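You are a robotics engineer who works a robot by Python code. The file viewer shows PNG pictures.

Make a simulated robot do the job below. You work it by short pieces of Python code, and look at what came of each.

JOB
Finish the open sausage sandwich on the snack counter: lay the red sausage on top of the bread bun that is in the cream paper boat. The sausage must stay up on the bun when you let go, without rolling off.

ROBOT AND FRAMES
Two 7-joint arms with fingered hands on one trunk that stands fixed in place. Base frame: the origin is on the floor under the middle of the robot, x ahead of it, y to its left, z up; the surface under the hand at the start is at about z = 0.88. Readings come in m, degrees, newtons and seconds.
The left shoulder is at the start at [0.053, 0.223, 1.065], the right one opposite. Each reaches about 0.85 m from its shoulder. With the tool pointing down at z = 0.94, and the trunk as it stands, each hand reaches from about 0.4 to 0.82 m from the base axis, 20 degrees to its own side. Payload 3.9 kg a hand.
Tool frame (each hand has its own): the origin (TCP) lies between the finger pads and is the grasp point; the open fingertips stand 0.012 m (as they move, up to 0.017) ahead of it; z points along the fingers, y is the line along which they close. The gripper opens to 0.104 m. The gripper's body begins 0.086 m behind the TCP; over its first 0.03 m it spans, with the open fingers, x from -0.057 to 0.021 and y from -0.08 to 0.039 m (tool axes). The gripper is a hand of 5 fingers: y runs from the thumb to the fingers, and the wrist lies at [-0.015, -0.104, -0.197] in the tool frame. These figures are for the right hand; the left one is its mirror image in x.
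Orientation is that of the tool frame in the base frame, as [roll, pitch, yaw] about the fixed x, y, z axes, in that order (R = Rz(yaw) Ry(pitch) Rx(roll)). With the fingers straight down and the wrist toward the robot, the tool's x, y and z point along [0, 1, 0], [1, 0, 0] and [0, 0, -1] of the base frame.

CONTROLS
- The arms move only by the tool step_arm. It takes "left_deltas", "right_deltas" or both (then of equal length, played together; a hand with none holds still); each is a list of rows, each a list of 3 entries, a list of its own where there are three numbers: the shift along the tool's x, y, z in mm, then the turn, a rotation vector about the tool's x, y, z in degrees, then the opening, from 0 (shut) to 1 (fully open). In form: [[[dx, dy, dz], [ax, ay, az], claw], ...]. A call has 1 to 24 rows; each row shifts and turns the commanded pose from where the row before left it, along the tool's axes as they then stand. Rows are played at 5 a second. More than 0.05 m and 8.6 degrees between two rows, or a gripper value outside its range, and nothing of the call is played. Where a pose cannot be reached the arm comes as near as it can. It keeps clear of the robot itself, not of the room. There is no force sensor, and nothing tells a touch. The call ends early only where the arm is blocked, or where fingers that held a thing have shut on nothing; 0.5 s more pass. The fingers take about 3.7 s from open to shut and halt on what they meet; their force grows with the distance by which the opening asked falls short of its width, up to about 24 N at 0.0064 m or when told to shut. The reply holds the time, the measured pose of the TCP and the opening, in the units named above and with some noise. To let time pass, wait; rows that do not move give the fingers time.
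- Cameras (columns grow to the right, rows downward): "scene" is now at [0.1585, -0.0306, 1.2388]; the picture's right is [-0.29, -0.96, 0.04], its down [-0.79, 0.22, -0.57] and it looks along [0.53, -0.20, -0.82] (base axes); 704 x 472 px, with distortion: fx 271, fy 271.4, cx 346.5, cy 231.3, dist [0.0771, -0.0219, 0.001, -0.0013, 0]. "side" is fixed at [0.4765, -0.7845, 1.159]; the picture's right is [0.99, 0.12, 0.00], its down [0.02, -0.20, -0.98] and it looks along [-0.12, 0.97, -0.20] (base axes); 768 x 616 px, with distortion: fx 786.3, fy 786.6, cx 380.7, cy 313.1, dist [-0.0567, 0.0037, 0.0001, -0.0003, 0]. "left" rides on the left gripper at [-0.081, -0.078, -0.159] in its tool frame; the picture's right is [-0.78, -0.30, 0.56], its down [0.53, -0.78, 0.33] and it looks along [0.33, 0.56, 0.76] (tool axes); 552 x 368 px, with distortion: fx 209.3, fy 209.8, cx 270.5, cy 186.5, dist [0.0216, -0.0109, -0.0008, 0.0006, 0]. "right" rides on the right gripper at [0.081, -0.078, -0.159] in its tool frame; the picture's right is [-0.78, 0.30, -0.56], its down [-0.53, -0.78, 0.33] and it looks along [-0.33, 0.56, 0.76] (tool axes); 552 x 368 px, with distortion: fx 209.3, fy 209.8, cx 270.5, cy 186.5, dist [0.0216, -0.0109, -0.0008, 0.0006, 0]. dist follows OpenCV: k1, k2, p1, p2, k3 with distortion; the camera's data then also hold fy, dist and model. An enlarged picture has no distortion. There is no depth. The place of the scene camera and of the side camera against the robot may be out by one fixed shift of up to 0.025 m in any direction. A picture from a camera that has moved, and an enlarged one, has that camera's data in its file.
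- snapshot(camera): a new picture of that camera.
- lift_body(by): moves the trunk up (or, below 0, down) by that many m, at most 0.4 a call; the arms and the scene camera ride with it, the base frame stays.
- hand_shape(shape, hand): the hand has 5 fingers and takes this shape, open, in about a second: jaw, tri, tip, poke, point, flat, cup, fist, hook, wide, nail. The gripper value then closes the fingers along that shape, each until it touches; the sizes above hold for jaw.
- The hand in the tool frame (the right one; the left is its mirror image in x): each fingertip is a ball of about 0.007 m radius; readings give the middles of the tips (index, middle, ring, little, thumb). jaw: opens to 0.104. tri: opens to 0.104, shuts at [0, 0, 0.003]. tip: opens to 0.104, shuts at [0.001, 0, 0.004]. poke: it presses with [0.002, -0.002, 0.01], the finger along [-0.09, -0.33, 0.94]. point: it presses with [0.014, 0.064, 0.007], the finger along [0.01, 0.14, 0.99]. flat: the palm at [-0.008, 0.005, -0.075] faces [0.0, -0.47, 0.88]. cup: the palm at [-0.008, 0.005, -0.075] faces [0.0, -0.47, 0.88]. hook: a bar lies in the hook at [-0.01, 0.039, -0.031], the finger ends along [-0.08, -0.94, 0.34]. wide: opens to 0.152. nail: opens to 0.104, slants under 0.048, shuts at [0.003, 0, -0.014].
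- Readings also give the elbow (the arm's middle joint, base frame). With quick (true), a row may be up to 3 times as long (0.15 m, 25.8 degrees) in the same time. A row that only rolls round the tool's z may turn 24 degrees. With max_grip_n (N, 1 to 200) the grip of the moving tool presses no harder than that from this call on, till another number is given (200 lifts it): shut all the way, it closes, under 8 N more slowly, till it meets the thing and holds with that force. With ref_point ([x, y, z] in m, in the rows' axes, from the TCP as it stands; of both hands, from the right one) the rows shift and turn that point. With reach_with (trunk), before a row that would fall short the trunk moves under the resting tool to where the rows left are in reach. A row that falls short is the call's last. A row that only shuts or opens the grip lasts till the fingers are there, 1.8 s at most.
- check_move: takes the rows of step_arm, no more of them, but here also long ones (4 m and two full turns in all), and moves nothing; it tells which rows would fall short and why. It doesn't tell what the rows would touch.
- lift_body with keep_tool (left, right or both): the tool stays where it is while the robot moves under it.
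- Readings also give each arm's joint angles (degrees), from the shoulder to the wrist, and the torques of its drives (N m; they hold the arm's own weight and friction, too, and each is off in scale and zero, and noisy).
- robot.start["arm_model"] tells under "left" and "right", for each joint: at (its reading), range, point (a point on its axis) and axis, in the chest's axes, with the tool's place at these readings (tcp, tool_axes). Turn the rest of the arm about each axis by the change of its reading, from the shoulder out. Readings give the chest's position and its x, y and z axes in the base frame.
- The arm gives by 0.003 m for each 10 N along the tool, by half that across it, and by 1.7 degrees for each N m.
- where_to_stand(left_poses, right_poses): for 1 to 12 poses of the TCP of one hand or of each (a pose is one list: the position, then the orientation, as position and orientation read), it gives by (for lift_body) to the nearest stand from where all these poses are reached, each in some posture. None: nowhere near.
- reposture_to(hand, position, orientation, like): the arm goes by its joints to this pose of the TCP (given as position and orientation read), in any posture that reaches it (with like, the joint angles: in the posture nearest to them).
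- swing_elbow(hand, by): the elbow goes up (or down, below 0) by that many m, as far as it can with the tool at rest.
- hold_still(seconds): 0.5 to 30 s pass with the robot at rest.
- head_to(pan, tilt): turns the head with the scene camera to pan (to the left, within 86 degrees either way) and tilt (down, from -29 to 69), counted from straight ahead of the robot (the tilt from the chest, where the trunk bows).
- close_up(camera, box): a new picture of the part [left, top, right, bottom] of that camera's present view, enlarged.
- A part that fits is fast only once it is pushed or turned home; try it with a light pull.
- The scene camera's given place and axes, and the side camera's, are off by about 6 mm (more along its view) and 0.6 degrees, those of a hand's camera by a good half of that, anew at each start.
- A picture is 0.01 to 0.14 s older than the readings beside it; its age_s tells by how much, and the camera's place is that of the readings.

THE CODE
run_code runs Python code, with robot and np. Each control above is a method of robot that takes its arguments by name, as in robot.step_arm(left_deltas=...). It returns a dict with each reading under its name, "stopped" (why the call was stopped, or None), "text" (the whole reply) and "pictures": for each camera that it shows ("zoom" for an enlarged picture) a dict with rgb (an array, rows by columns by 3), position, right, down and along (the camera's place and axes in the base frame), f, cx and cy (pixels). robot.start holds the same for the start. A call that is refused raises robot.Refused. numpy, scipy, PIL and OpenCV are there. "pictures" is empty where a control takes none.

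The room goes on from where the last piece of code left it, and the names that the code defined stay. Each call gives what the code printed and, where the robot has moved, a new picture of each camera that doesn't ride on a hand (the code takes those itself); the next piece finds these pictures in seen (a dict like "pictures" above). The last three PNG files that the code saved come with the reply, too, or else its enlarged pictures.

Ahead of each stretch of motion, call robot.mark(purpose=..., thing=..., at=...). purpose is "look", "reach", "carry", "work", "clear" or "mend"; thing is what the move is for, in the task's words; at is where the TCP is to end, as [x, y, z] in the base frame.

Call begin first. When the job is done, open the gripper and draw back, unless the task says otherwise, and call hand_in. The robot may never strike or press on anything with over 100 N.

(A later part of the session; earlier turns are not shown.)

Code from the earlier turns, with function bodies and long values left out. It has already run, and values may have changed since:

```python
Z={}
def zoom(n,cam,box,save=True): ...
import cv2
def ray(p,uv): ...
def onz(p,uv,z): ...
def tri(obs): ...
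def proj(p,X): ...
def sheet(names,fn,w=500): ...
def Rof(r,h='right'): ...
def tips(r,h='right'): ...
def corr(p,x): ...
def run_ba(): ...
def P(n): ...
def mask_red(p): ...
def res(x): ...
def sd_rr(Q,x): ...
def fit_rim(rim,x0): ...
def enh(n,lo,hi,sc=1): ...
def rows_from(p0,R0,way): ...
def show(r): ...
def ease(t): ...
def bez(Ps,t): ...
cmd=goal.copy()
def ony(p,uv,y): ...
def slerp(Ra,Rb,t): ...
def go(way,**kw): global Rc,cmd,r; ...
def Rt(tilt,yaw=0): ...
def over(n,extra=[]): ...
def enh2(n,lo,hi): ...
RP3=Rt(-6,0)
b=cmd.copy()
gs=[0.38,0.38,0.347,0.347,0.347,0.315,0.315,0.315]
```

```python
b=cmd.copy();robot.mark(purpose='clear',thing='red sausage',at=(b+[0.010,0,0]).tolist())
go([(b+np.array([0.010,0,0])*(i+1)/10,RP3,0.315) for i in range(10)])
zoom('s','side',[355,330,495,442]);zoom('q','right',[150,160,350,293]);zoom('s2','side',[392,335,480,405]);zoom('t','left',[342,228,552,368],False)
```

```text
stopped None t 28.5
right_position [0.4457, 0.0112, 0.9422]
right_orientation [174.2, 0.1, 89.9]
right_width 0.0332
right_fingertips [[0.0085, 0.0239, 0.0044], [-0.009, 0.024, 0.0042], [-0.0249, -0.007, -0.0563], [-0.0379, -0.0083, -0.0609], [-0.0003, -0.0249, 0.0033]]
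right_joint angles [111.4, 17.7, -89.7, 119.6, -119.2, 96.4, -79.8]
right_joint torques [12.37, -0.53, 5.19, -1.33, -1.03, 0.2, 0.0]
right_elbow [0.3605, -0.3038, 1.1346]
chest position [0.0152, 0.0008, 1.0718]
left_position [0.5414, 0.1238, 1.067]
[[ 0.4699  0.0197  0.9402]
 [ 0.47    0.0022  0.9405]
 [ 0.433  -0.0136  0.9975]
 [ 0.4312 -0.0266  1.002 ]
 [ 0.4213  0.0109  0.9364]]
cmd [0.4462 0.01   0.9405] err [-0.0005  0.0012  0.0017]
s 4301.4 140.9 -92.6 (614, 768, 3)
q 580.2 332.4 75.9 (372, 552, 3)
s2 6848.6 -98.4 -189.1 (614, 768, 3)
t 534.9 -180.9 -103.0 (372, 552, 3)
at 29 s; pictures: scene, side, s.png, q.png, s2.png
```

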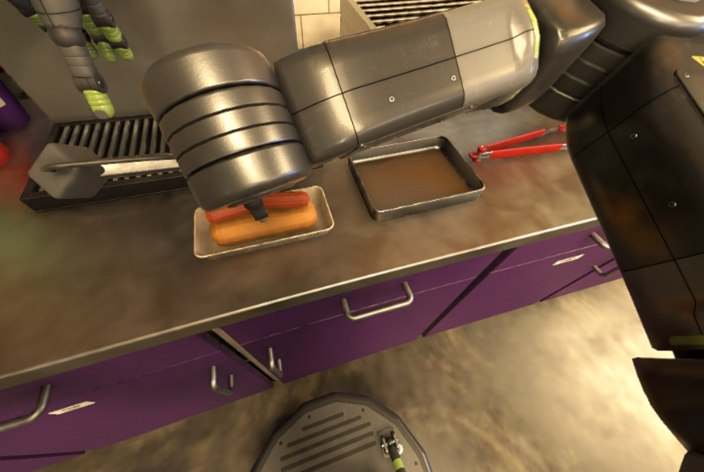

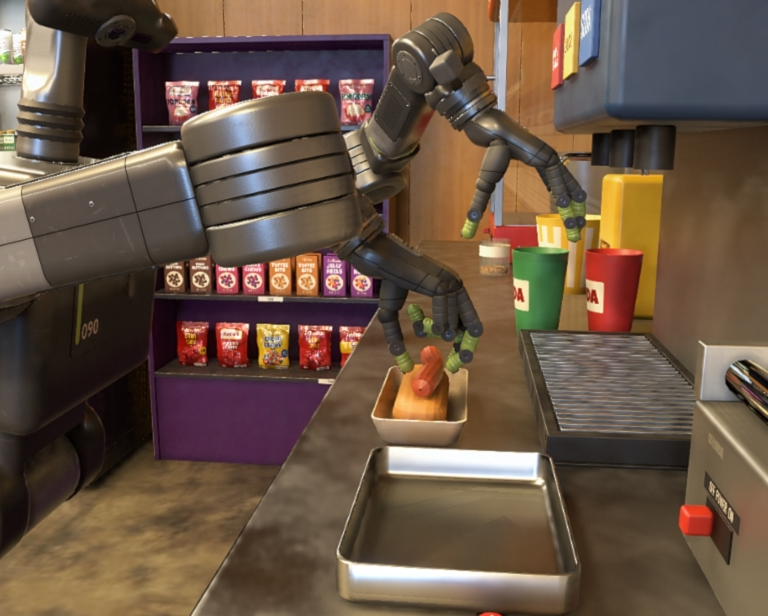

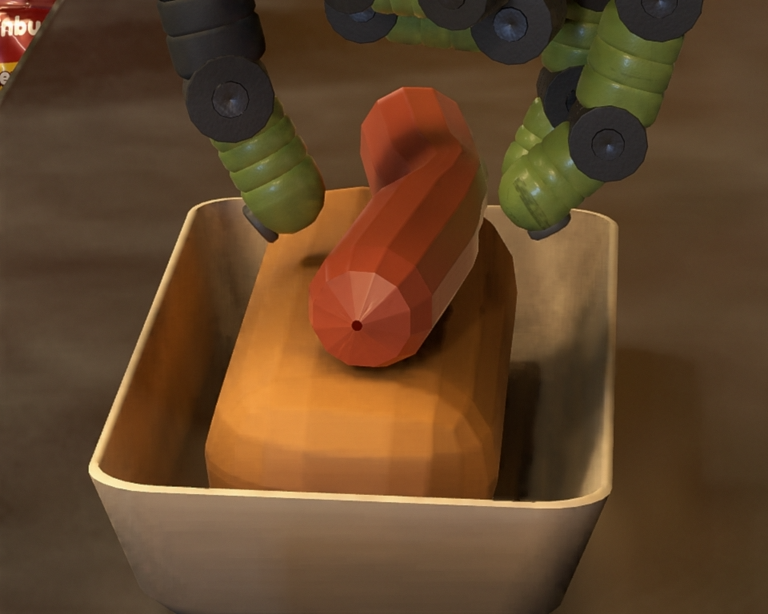

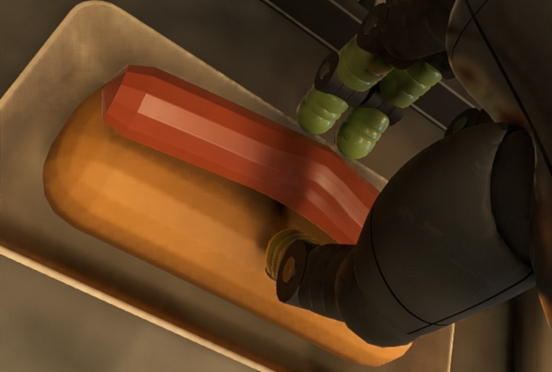

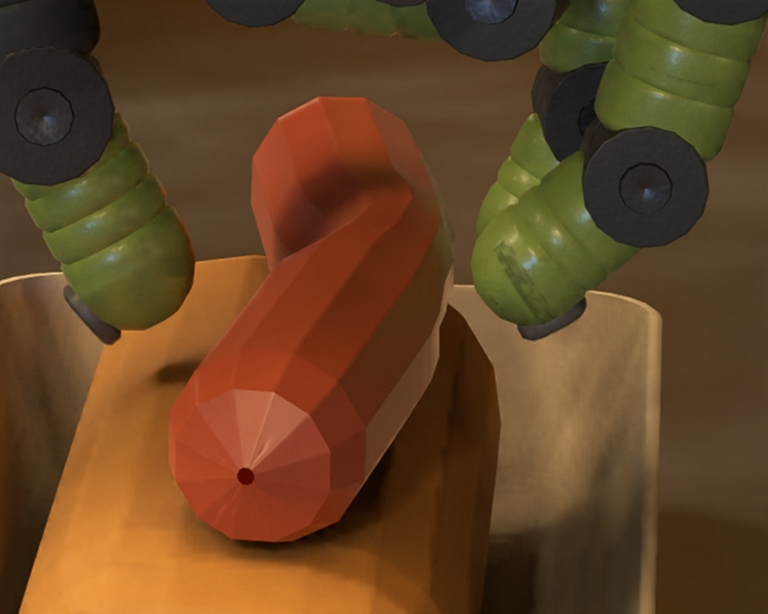

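```python
A=Z['s2']['rgb'].copy()
r=robot.hold_still(seconds=5)
zoom('s2','side',[392,335,480,405])
def shift(A,B,box):
    l,t,rr,bb=box
    a=cv2.GaussianBlur(A[t:bb,l:rr,1].astype(np.float32),(0,0),1);b=cv2.GaussianBlur(B[t:bb,l:rr,1].astype(np.float32),(0,0),1)
    W=np.eye(2,3,dtype=np.float32)
    return cv2.findTransformECC(a,b,W,cv2.MOTION_TRANSLATION)[1][:,2]
for n,bx in dict(near=(150,380,380,560),far=(235,80,430,200),mid=(420,230,468,330),bun=(470,330,530,560)).items(): print(n,shift(A,Z['s2']['rgb'],bx)*0.117,'mm')
```

```text
s2 6848.6 -98.4 -189.1 (614, 768, 3)
near [ 3.1136 -0.0785] mm
far [2.8346 0.0395] mm
Traceback (most recent call last):
  File "code29", line 9, in <module>
    for n,bx in dict(near=(150,380,380,560),far=(235,80,430,200),mid=(420,230,468,330),bun=(470,330,530,560)).items(): print(n,shift(A,Z['s2']['rgb'],bx)*0.117,'mm')
                                                                                                                               ~~~~~^^^^^^^^^^^^^^^^^^^^^
  File "code29", line 8, in shift
    return cv2.findTransformECC(a,b,W,cv2.MOTION_TRANSLATION)[1][:,2]
           ~~~~~~~~~~~~~~~~~~~~^^^^^^^^^^^^^^^^^^^^^^^^^^^^^^
cv2.error: OpenCV(4.12.0) /io/opencv/modules/video/src/ecc.cpp:574: error: (-7:Iterations do not converge) NaN encountered. in function 'findTransformECC'
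at 34 s; pictures: scene, side, s2.png
```

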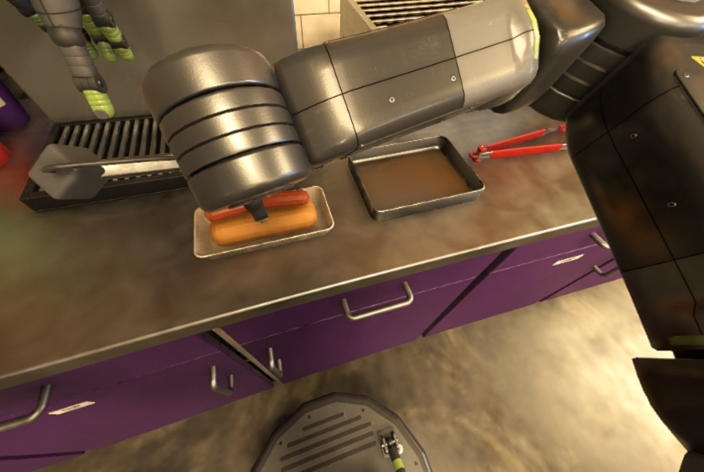

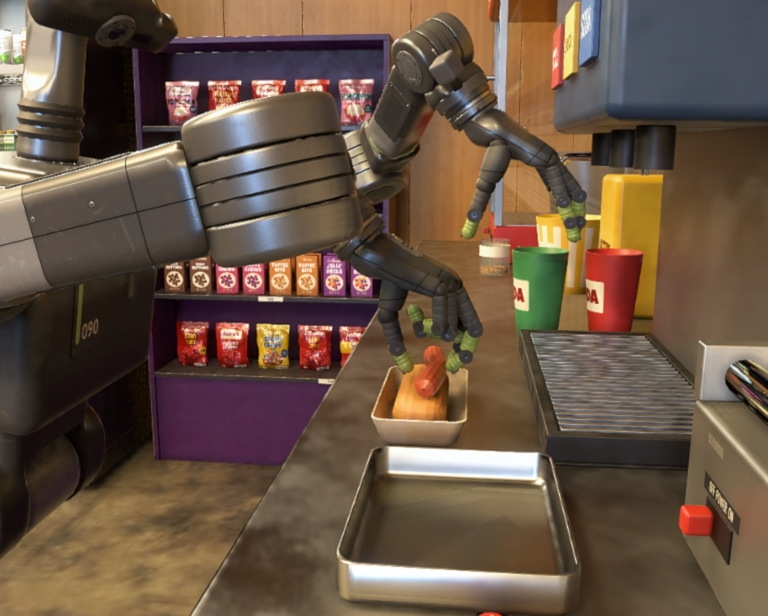

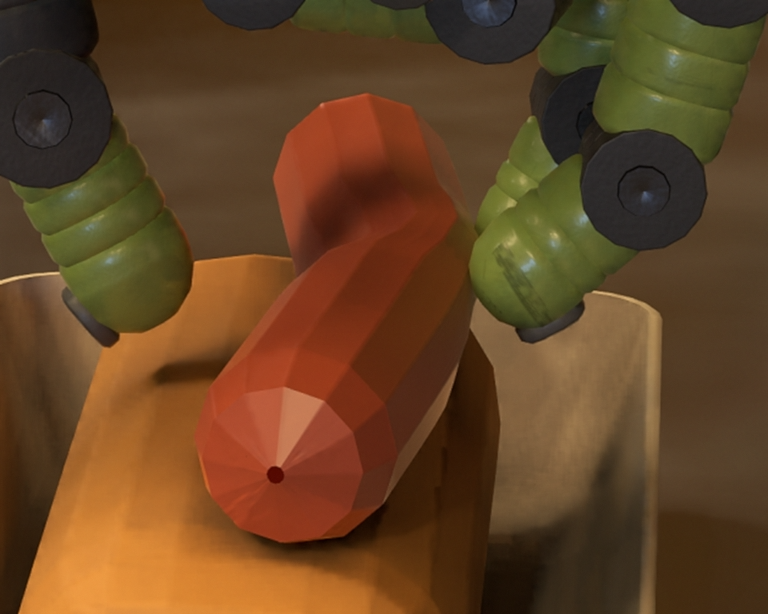

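```python
robot.mark(purpose='mend',thing='red sausage',at=[0.4415,0.010,0.936])
b=cmd.copy();g1=np.array([0.4535,0.010,0.9362]);G2=0.13
gs=[0.315,0.278,0.241,0.204,0.167,G2,G2]
xs=[0.4464,0.4484,0.4503,0.4520,0.4527,0.4530,0.4530]
zs=[0.9398,0.9385,0.937,0.9362,0.9362,0.9362,0.9362]
ts=[-5,-3,-1,0,0,0,0]
go([([x,0.010,z],Rt(t),g) for x,z,t,g in zip(xs,zs,ts,gs)])
zoom('s','side',[355,330,495,442]);zoom('q','right',[150,160,350,293]);zoom('r','scene',[190,160,340,261])
```

```text
stopped None t 36.0
right_position [0.4535, 0.0114, 0.9375]
right_orientation [-179.8, 0.1, 89.9]
right_width 0.0207
right_fingertips [[0.0084, 0.0156, 0.0027], [-0.009, 0.0162, 0.003], [-0.0246, -0.0062, -0.0628], [-0.0375, -0.0061, -0.0688], [0.0013, -0.0132, 0.0019]]
right_joint angles [110.2, 18.2, -88.4, 114.9, -114.4, 94.3, -84.5]
right_joint torques [12.88, 0.22, 6.22, -1.2, -0.77, 0.11, -0.03]
right_elbow [0.3636, -0.3087, 1.1306]
chest position [0.0153, 0.0008, 1.0718]
left_position [0.5414, 0.1238, 1.067]
[[ 0.4691  0.0198  0.9347]
 [ 0.4697  0.0024  0.9345]
 [ 0.4475 -0.0131  1.0004]
 [ 0.4476 -0.026   1.0064]
 [ 0.4403  0.0127  0.9356]]
cmd [0.453  0.01   0.9362] err [0.0005 0.0014 0.0013]
s 4301.4 140.9 -92.6 (614, 768, 3)
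q 580.2 332.4 75.9 (372, 552, 3)
r 1277.4 727.1 333.8 (474, 704, 3)
at 36 s; pictures: scene, side, s.png, q.png, r.png
```

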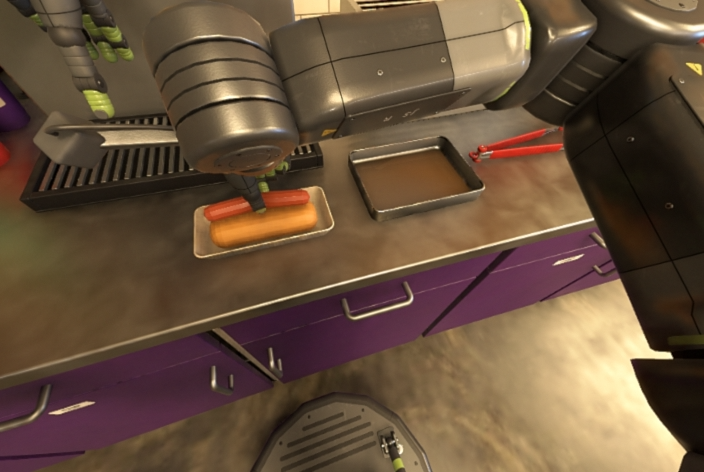

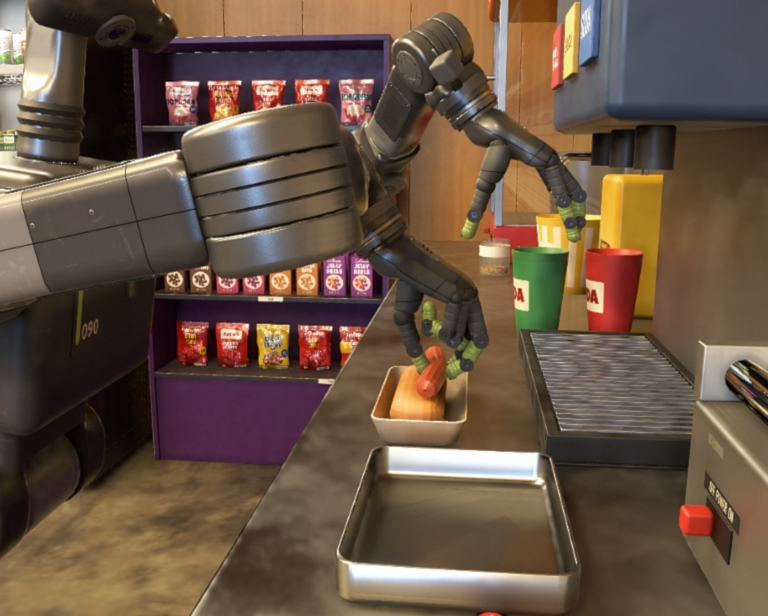

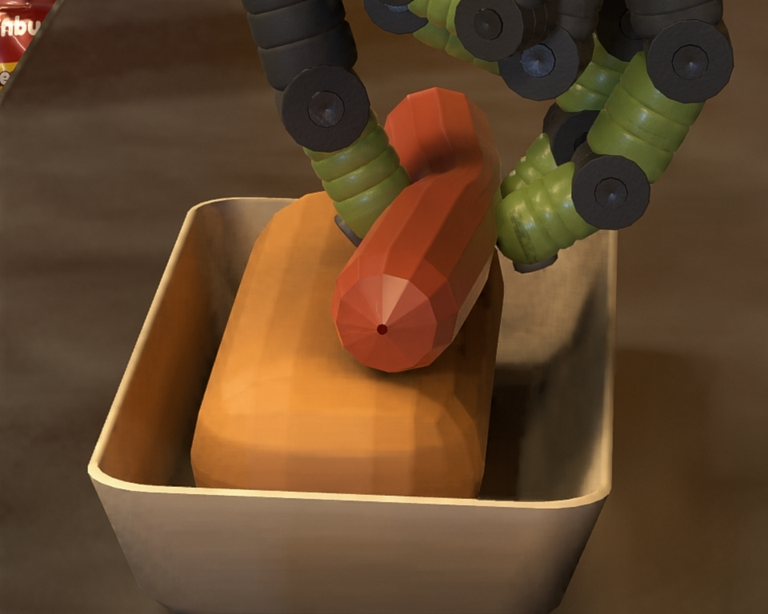

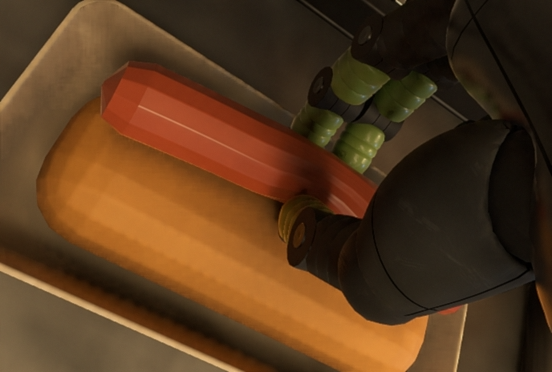

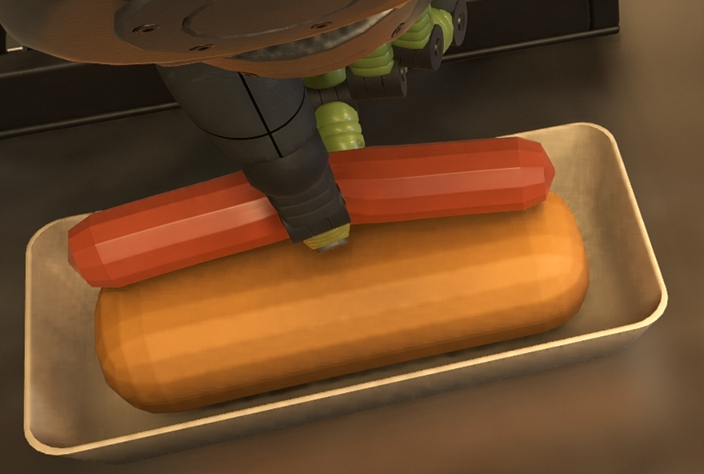

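```python
R0t=Rt(0)
go([([x,y,z],R0t,G2) for x,y,z in [(0.453,0.010,0.938),(0.453,0.010,0.942),(0.453,0.010,0.948),(0.4527,0.010,0.955),(0.452,0.0097,0.962),(0.4505,0.009,0.968),(0.4485,0.008,0.971),(0.447,0.0075,0.972)]])
zoom('s','side',[355,320,495,432]);zoom('t','left',[342,228,552,368]);zoom('r','scene',[190,160,340,261]);zoom('q','right',[150,160,350,293],False)
```

```text
stopped None t 37.8
right_position [0.4466, 0.0091, 0.9738]
right_orientation [-179.8, 0.0, 89.9]
right_width 0.0202
right_fingertips [[0.0084, 0.0156, 0.0027], [-0.009, 0.0162, 0.003], [-0.0252, -0.0054, -0.0643], [-0.0375, -0.0061, -0.0688], [0.0013, -0.0132, 0.0019]]
right_joint angles [113.7, 18.5, -84.9, 114.3, -109.7, 96.5, -86.2]
right_joint torques [13.26, 0.37, 6.05, -1.12, -0.82, 0.24, 0.02]
right_elbow [0.3582, -0.3054, 1.1502]
chest position [0.0152, 0.0008, 1.0719]
left_position [0.5413, 0.1237, 1.0671]
[[ 0.4622  0.0175  0.971 ]
 [ 0.4628  0.0001  0.9707]
 [ 0.4414 -0.0161  1.0381]
 [ 0.4407 -0.0284  1.0426]
 [ 0.4334  0.0104  0.9719]]
cmd [0.447  0.0075 0.972 ] err [-0.0004  0.0016  0.0018]
s 4301.4 140.9 -37.7 (614, 768, 3)
t 534.9 -180.9 -103.0 (372, 552, 3)
r 1277.4 727.1 333.8 (474, 704, 3)
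q 580.2 332.4 75.9 (372, 552, 3)
at 38 s; pictures: scene, side, s.png, t.png, r.png
```

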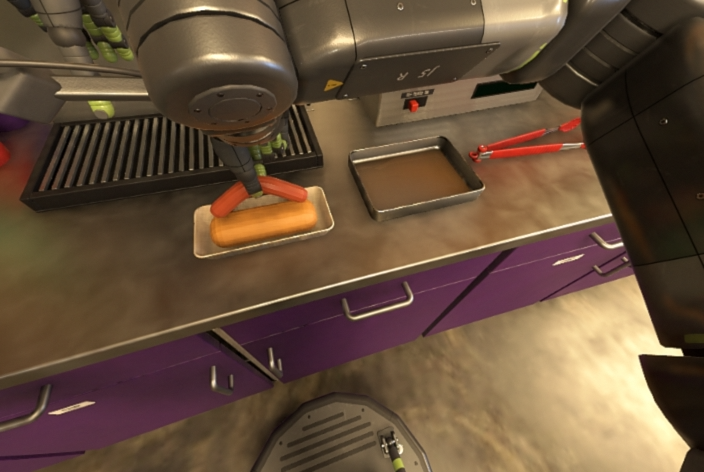

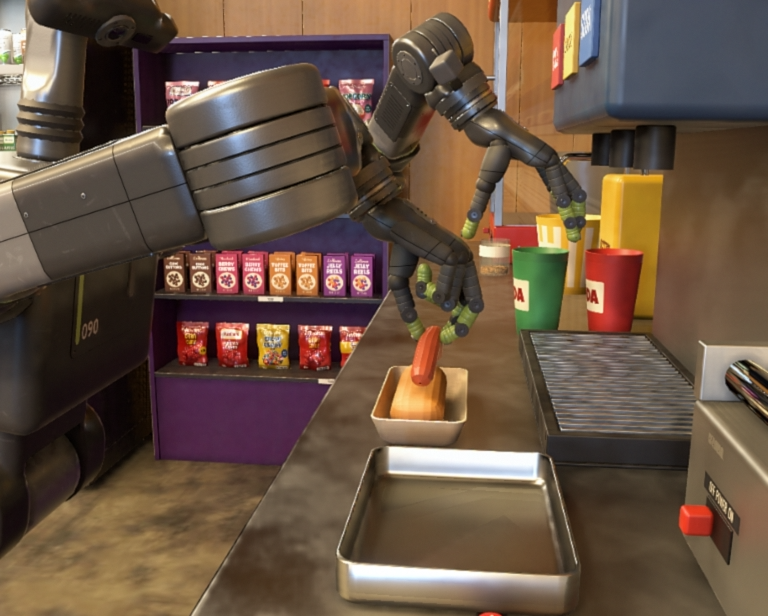

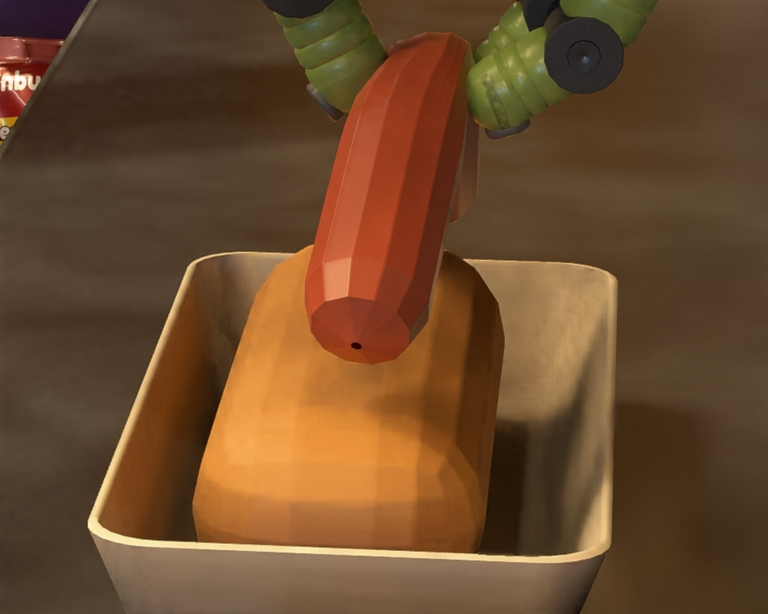

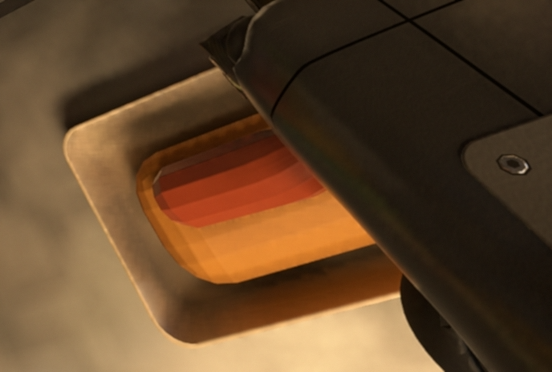

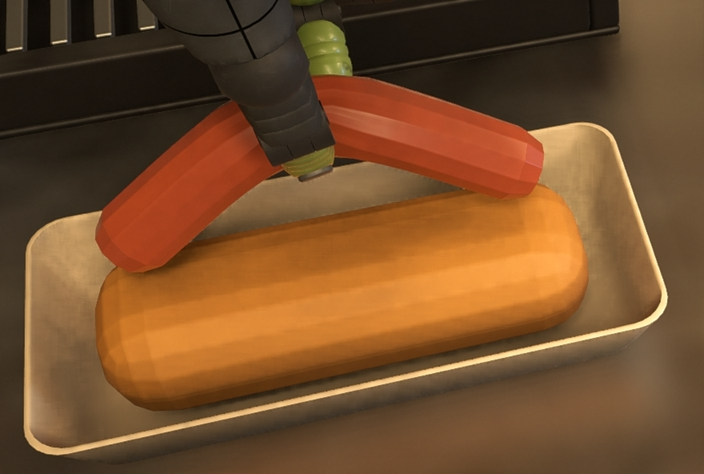

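```python
print('-y',ony(P('s'),(356,346),-0.056),ony(P('s'),(367,303),-0.046),tri([(P('r'),(510,163)),(P('s'),(367,303))]))
print('+y edge',ony(P('s'),(479,175),0.064),'left cam',onz(P('t'),(190,191),0.94))
print('mid far edge',ony(P('s'),(473,70),0.009))
print('bun sides',ony(P('s'),(194,505),-0.048),ony(P('s'),(486,500),-0.048),ony(P('s'),(505,340),0.066))
print('strip',ony(P('s'),(292,445),-0.048),ony(P('s'),(377,447),-0.048))
enh2('s',80,160);enh2('r',80,160)
```

```text
-y [ 0.4407 -0.056   0.9379] [ 0.4419 -0.046   0.9429] (array([ 0.4417, -0.0461,  0.9427]), [np.float64(0.0003011792545022703), np.float64(0.00030117925450224393)])
+y edge [0.4577 0.064  0.9386] left cam [0.4486 0.0599 0.94  ]
mid far edge [0.458  0.009  0.9729]
bun sides [ 0.4116 -0.048   0.905 ] [ 0.4636 -0.048   0.908 ] [0.4635 0.066  0.9037]
strip [ 0.4291 -0.048   0.9168] [ 0.4442 -0.048   0.917 ]
at 38 s; pictures: s_e.png, r_e.png
```

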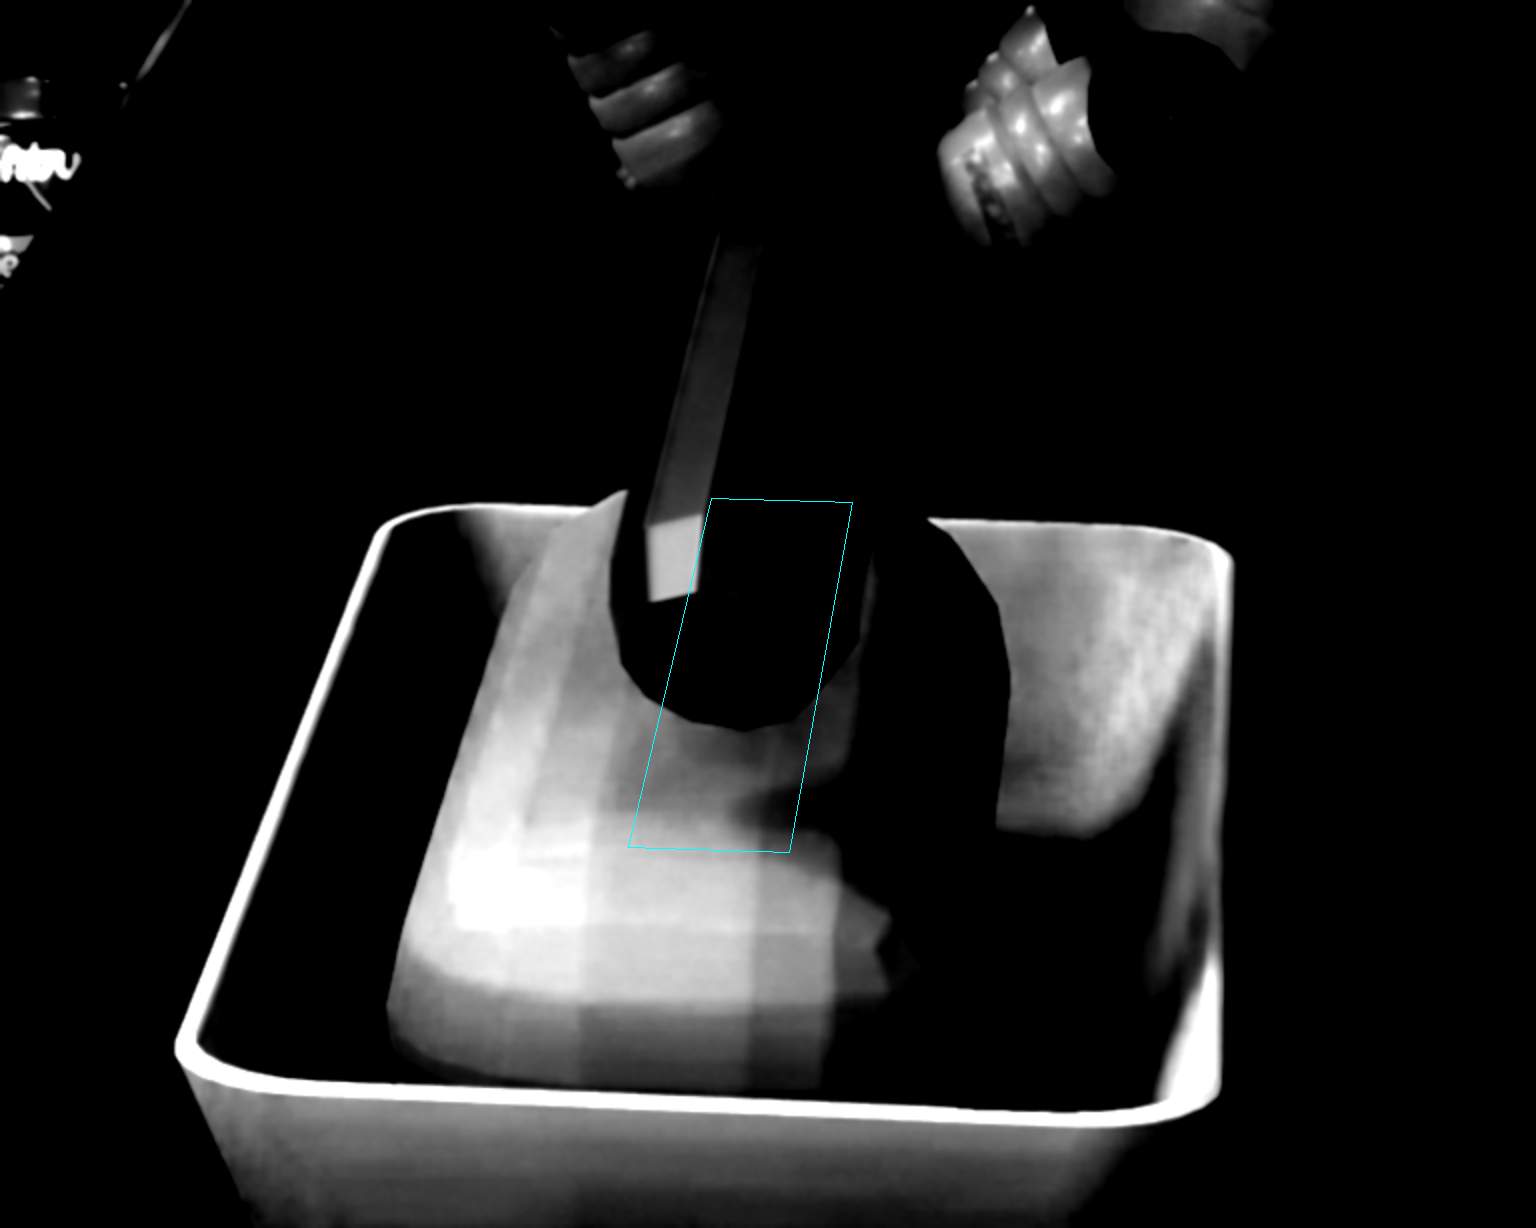

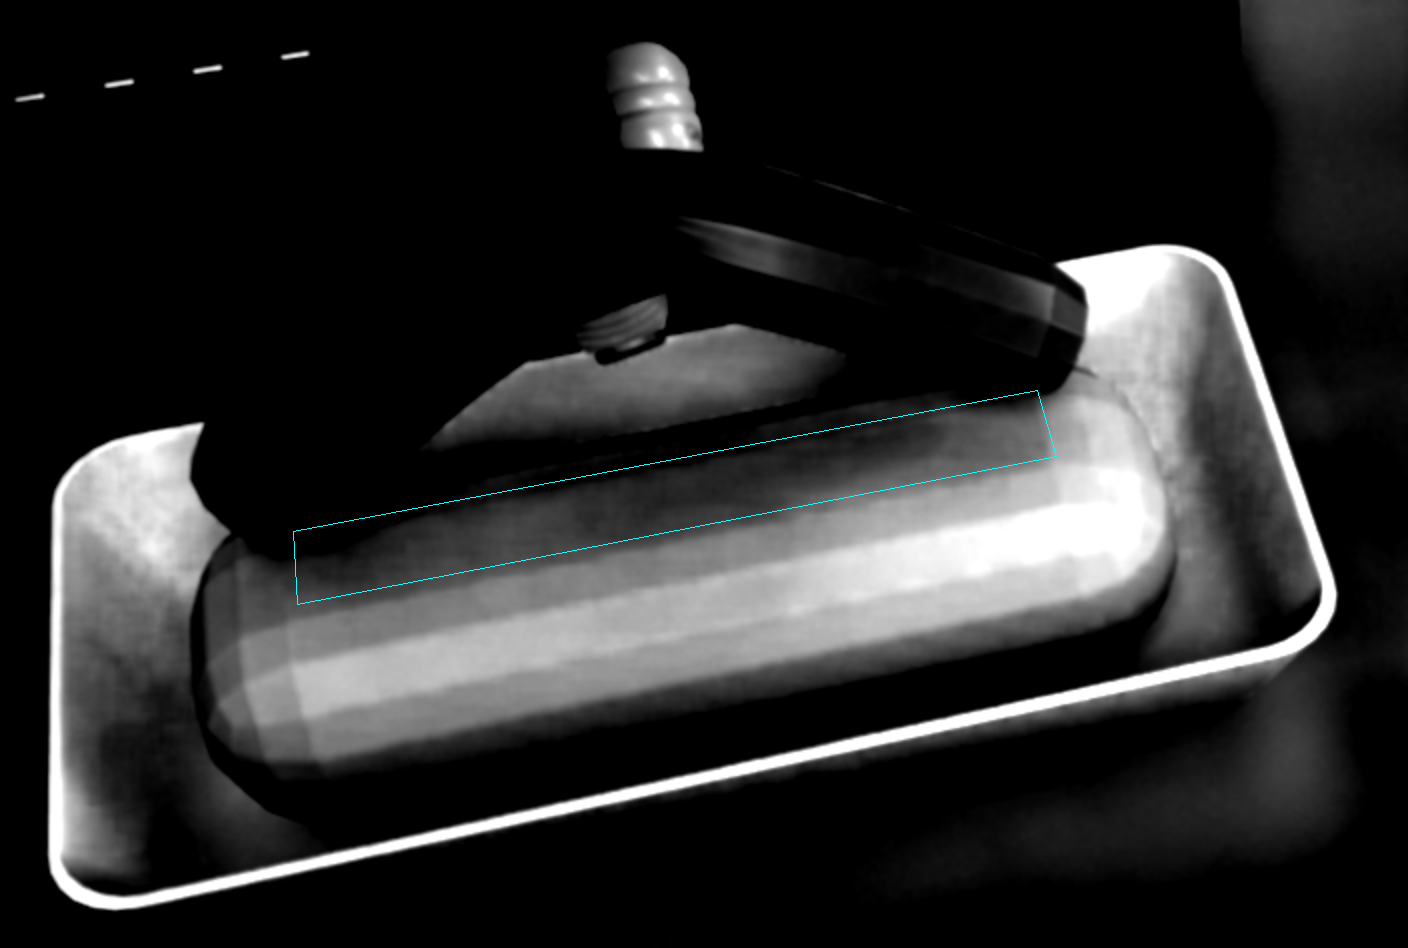

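```python
robot.mark(purpose='mend',thing='red sausage',at=[0.438,0.008,0.936])
RF=Rt(0,2.3)
go([([0.445,0.0075,0.972],Rt(0,0.5),G2),([0.442,0.0075,0.972],Rt(0,1.2),G2),([0.4392,0.0075,0.9712],Rt(0,2.0),G2),([0.4378,0.0075,0.9692],RF,G2),([0.4375,0.0075,0.966],RF,G2),([0.4375,0.0075,0.962],RF,G2),([0.4375,0.0075,0.957],RF,G2),([0.4375,0.0075,0.952],RF,G2),([0.4375,0.0075,0.949],RF,G2)])
zoom('s','side',[355,330,495,442]);zoom('t','left',[342,228,552,368]);zoom('r','scene',[190,160,340,261]);zoom('q','right',[150,160,350,293],False)
```

```text
stopped None t 40.2
right_position [0.4374, 0.0099, 0.9507]
right_orientation [-179.8, 0.1, 92.1]
right_width 0.0202
right_fingertips [[0.0084, 0.0156, 0.0027], [-0.009, 0.0162, 0.003], [-0.0252, -0.0054, -0.0643], [-0.0375, -0.0061, -0.0688], [0.0013, -0.0132, 0.0019]]
right_joint angles [111.6, 18.9, -86.6, 117.4, -112.2, 95.0, -85.3]
right_joint torques [12.91, -0.27, 6.31, -0.87, -0.74, 0.2, -0.02]
right_elbow [0.3592, -0.3104, 1.1354]
chest position [0.0153, 0.0008, 1.0718]
left_position [0.5414, 0.1238, 1.067]
[[ 0.4527  0.0189  0.9479]
 [ 0.4539  0.0015  0.9477]
 [ 0.4331 -0.0154  1.0151]
 [ 0.4329 -0.0277  1.0196]
 [ 0.4242  0.0107  0.9488]]
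cmd [0.4375 0.0075 0.949 ] err [-0.0001  0.0024  0.0017]
s 4301.4 140.9 -92.6 (614, 768, 3)
t 534.9 -180.9 -103.0 (372, 552, 3)
r 1277.4 727.1 333.8 (474, 704, 3)
q 580.2 332.4 75.9 (372, 552, 3)
at 40 s; pictures: scene, side, s.png, t.png, r.png
```

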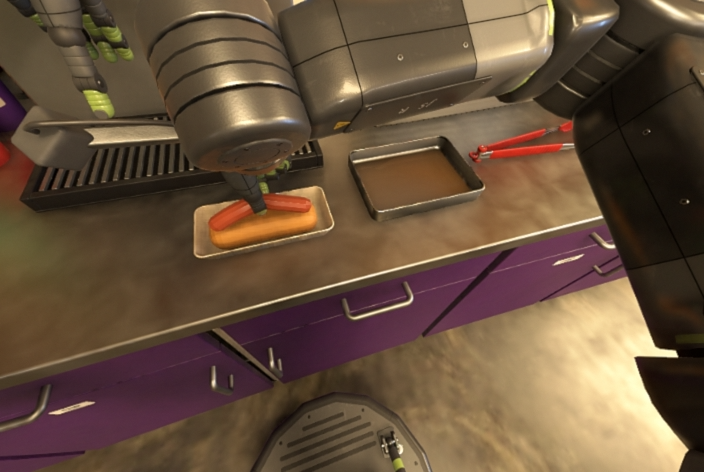

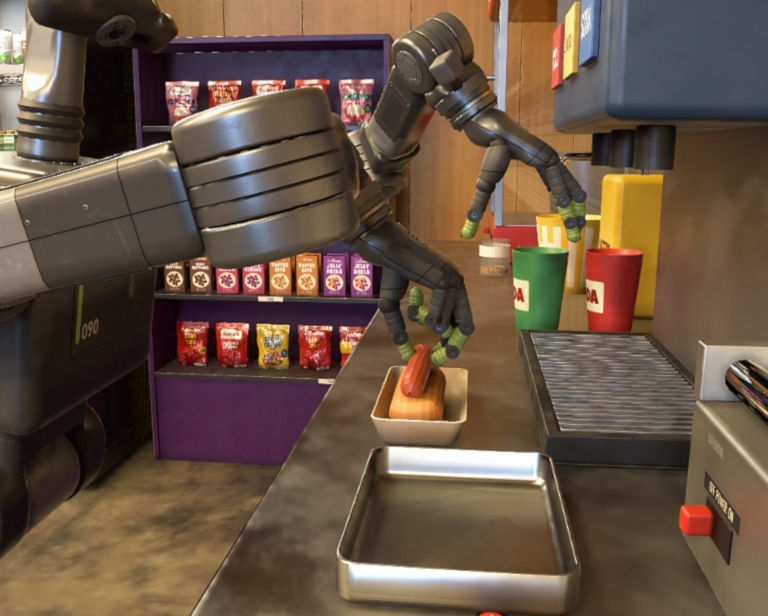

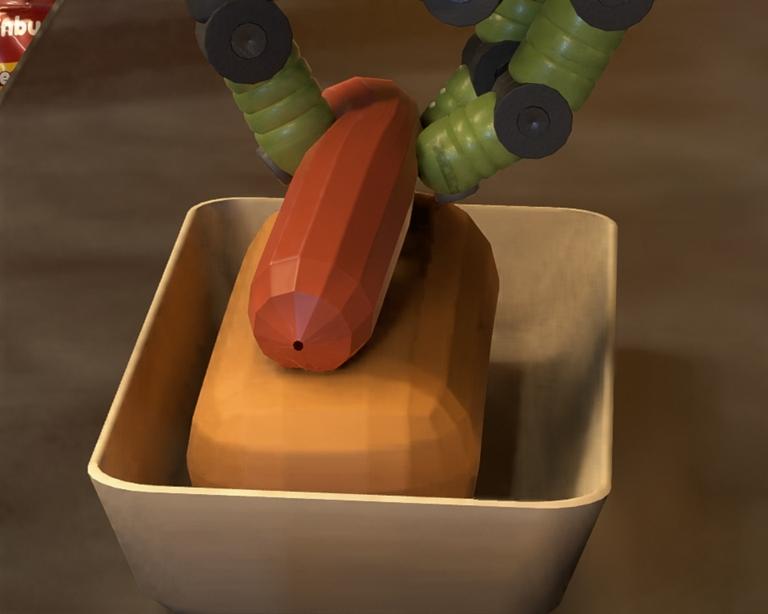

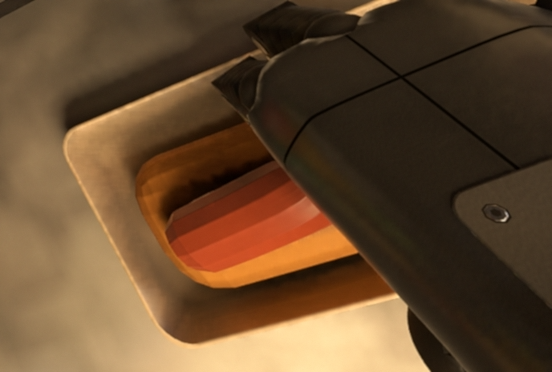

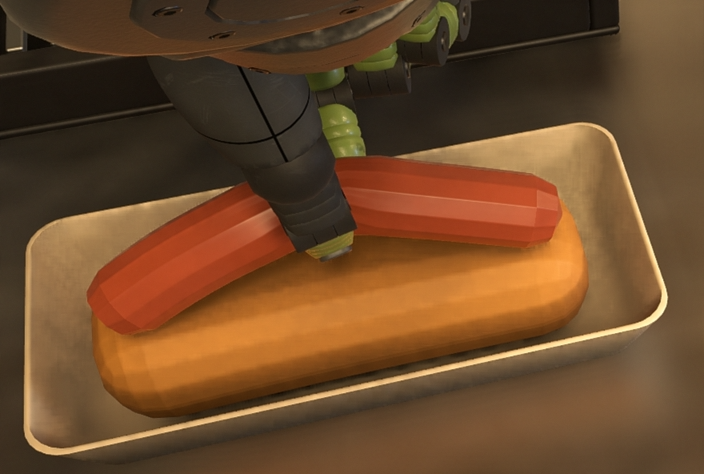

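```python
G3=0.165
go([([0.4368,0.0075,0.947],RF,G2),([0.4360,0.0075,0.944],RF,G2),([0.4355,0.0075,0.941],RF,G3),([0.4352,0.0075,0.938],RF,G3),([0.4352,0.0075,0.936],RF,G3),([0.4352,0.0075,0.935],RF,G3)])
zoom('s','side',[355,330,495,442]);zoom('t','left',[342,228,552,368]);zoom('r','scene',[190,160,340,261]);zoom('q','right',[150,160,350,293],False)
```

```text
stopped None t 41.7
right_position [0.4353, 0.0083, 0.9356]
right_orientation [-179.8, 0.1, 92.1]
right_width 0.0202
right_fingertips [[0.0084, 0.0156, 0.0027], [-0.009, 0.0162, 0.003], [-0.0252, -0.0054, -0.0643], [-0.0375, -0.0061, -0.0688], [0.0013, -0.0132, 0.0019]]
right_joint angles [110.3, 19.2, -87.9, 118.7, -114.0, 94.5, -84.0]
right_joint torques [11.82, -0.75, 5.67, -0.91, -0.86, 0.13, -0.04]
right_elbow [0.3593, -0.3122, 1.1311]
chest position [0.0152, 0.0008, 1.0719]
left_position [0.5413, 0.1237, 1.0671]
[[ 0.4506  0.0173  0.9328]
 [ 0.4518 -0.0001  0.9326]
 [ 0.431  -0.017   1.    ]
 [ 0.4308 -0.0293  1.0045]
 [ 0.4221  0.0091  0.9337]]
cmd [0.4352 0.0075 0.935 ] err [0.0001 0.0008 0.0006]
s 4301.4 140.9 -92.6 (614, 768, 3)
t 534.9 -180.9 -103.0 (372, 552, 3)
r 1277.4 727.1 333.8 (474, 704, 3)
q 580.2 332.4 75.9 (372, 552, 3)
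at 42 s; pictures: scene, side, s.png, t.png, r.png
```

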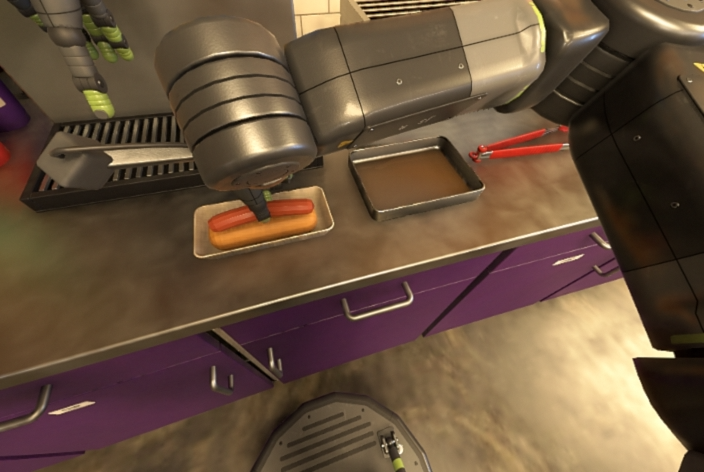

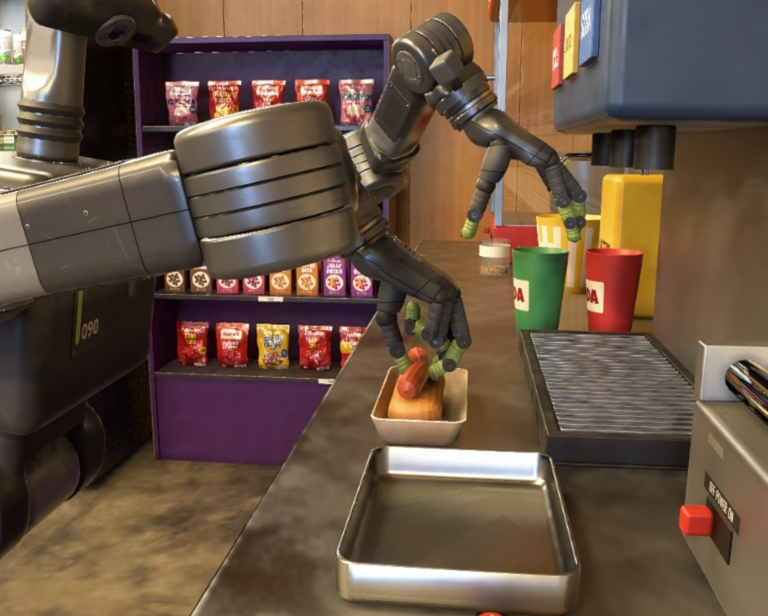

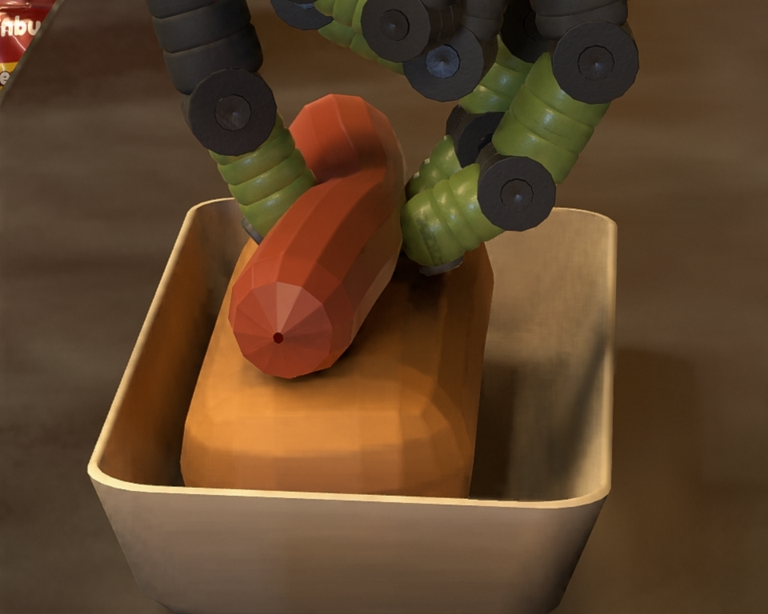

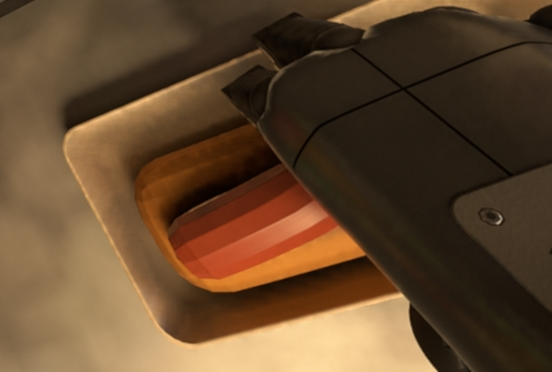

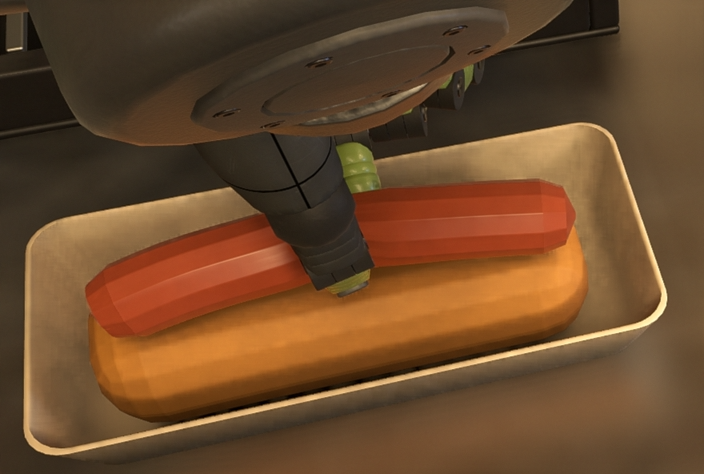

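```python
robot.mark(purpose='clear',thing='red sausage',at=[0.4365,0.0075,0.937])
gs=[0.2,0.23,0.23,0.262,0.262,0.294,0.326,0.358]
go([([0.4352+0.0013*(i+1)/8,0.0075,0.935+0.002*max(0,(i-2)/5)],RF,g) for i,g in enumerate(gs)])
zoom('u0','side',[380,335,476,412])
r=robot.hold_still(seconds=3);zoom('u1','side',[380,335,476,412]);zoom('r','scene',[190,160,340,261])
```

```text
stopped None t 44.4
right_position [0.4371, 0.0083, 0.9387]
right_orientation [-179.8, 0.1, 92.1]
right_width 0.0351
right_fingertips [[0.0097, 0.025, 0.004], [-0.0087, 0.026, 0.0041], [-0.0243, -0.0065, -0.055], [-0.036, -0.0088, -0.061], [-0.0003, -0.0262, 0.0031]]
right_joint angles [110.4, 19.3, -87.7, 118.4, -113.8, 94.4, -84.4]
right_joint torques [12.48, -1.47, 5.52, -1.46, -0.8, 0.14, 0.01]
right_elbow [0.3583, -0.3112, 1.1317]
chest position [0.0152, 0.0008, 1.0718]
left_position [0.5414, 0.1237, 1.067]
[[ 0.4617  0.0189  0.9346]
 [ 0.4634  0.0006  0.9345]
 [ 0.4317 -0.0161  0.9938]
 [ 0.4298 -0.0279  0.9998]
 [ 0.4109  0.007   0.9357]]
cmd [0.4365 0.0075 0.937 ] err [0.0006 0.0008 0.0017]
u0 6262.4 6.3 -174.5 (614, 768, 3)
u1 6262.4 6.3 -174.5 (614, 768, 3)
r 1277.4 727.1 333.8 (474, 704, 3)
at 47 s; pictures: scene, side, u0.png, u1.png, r.png
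```

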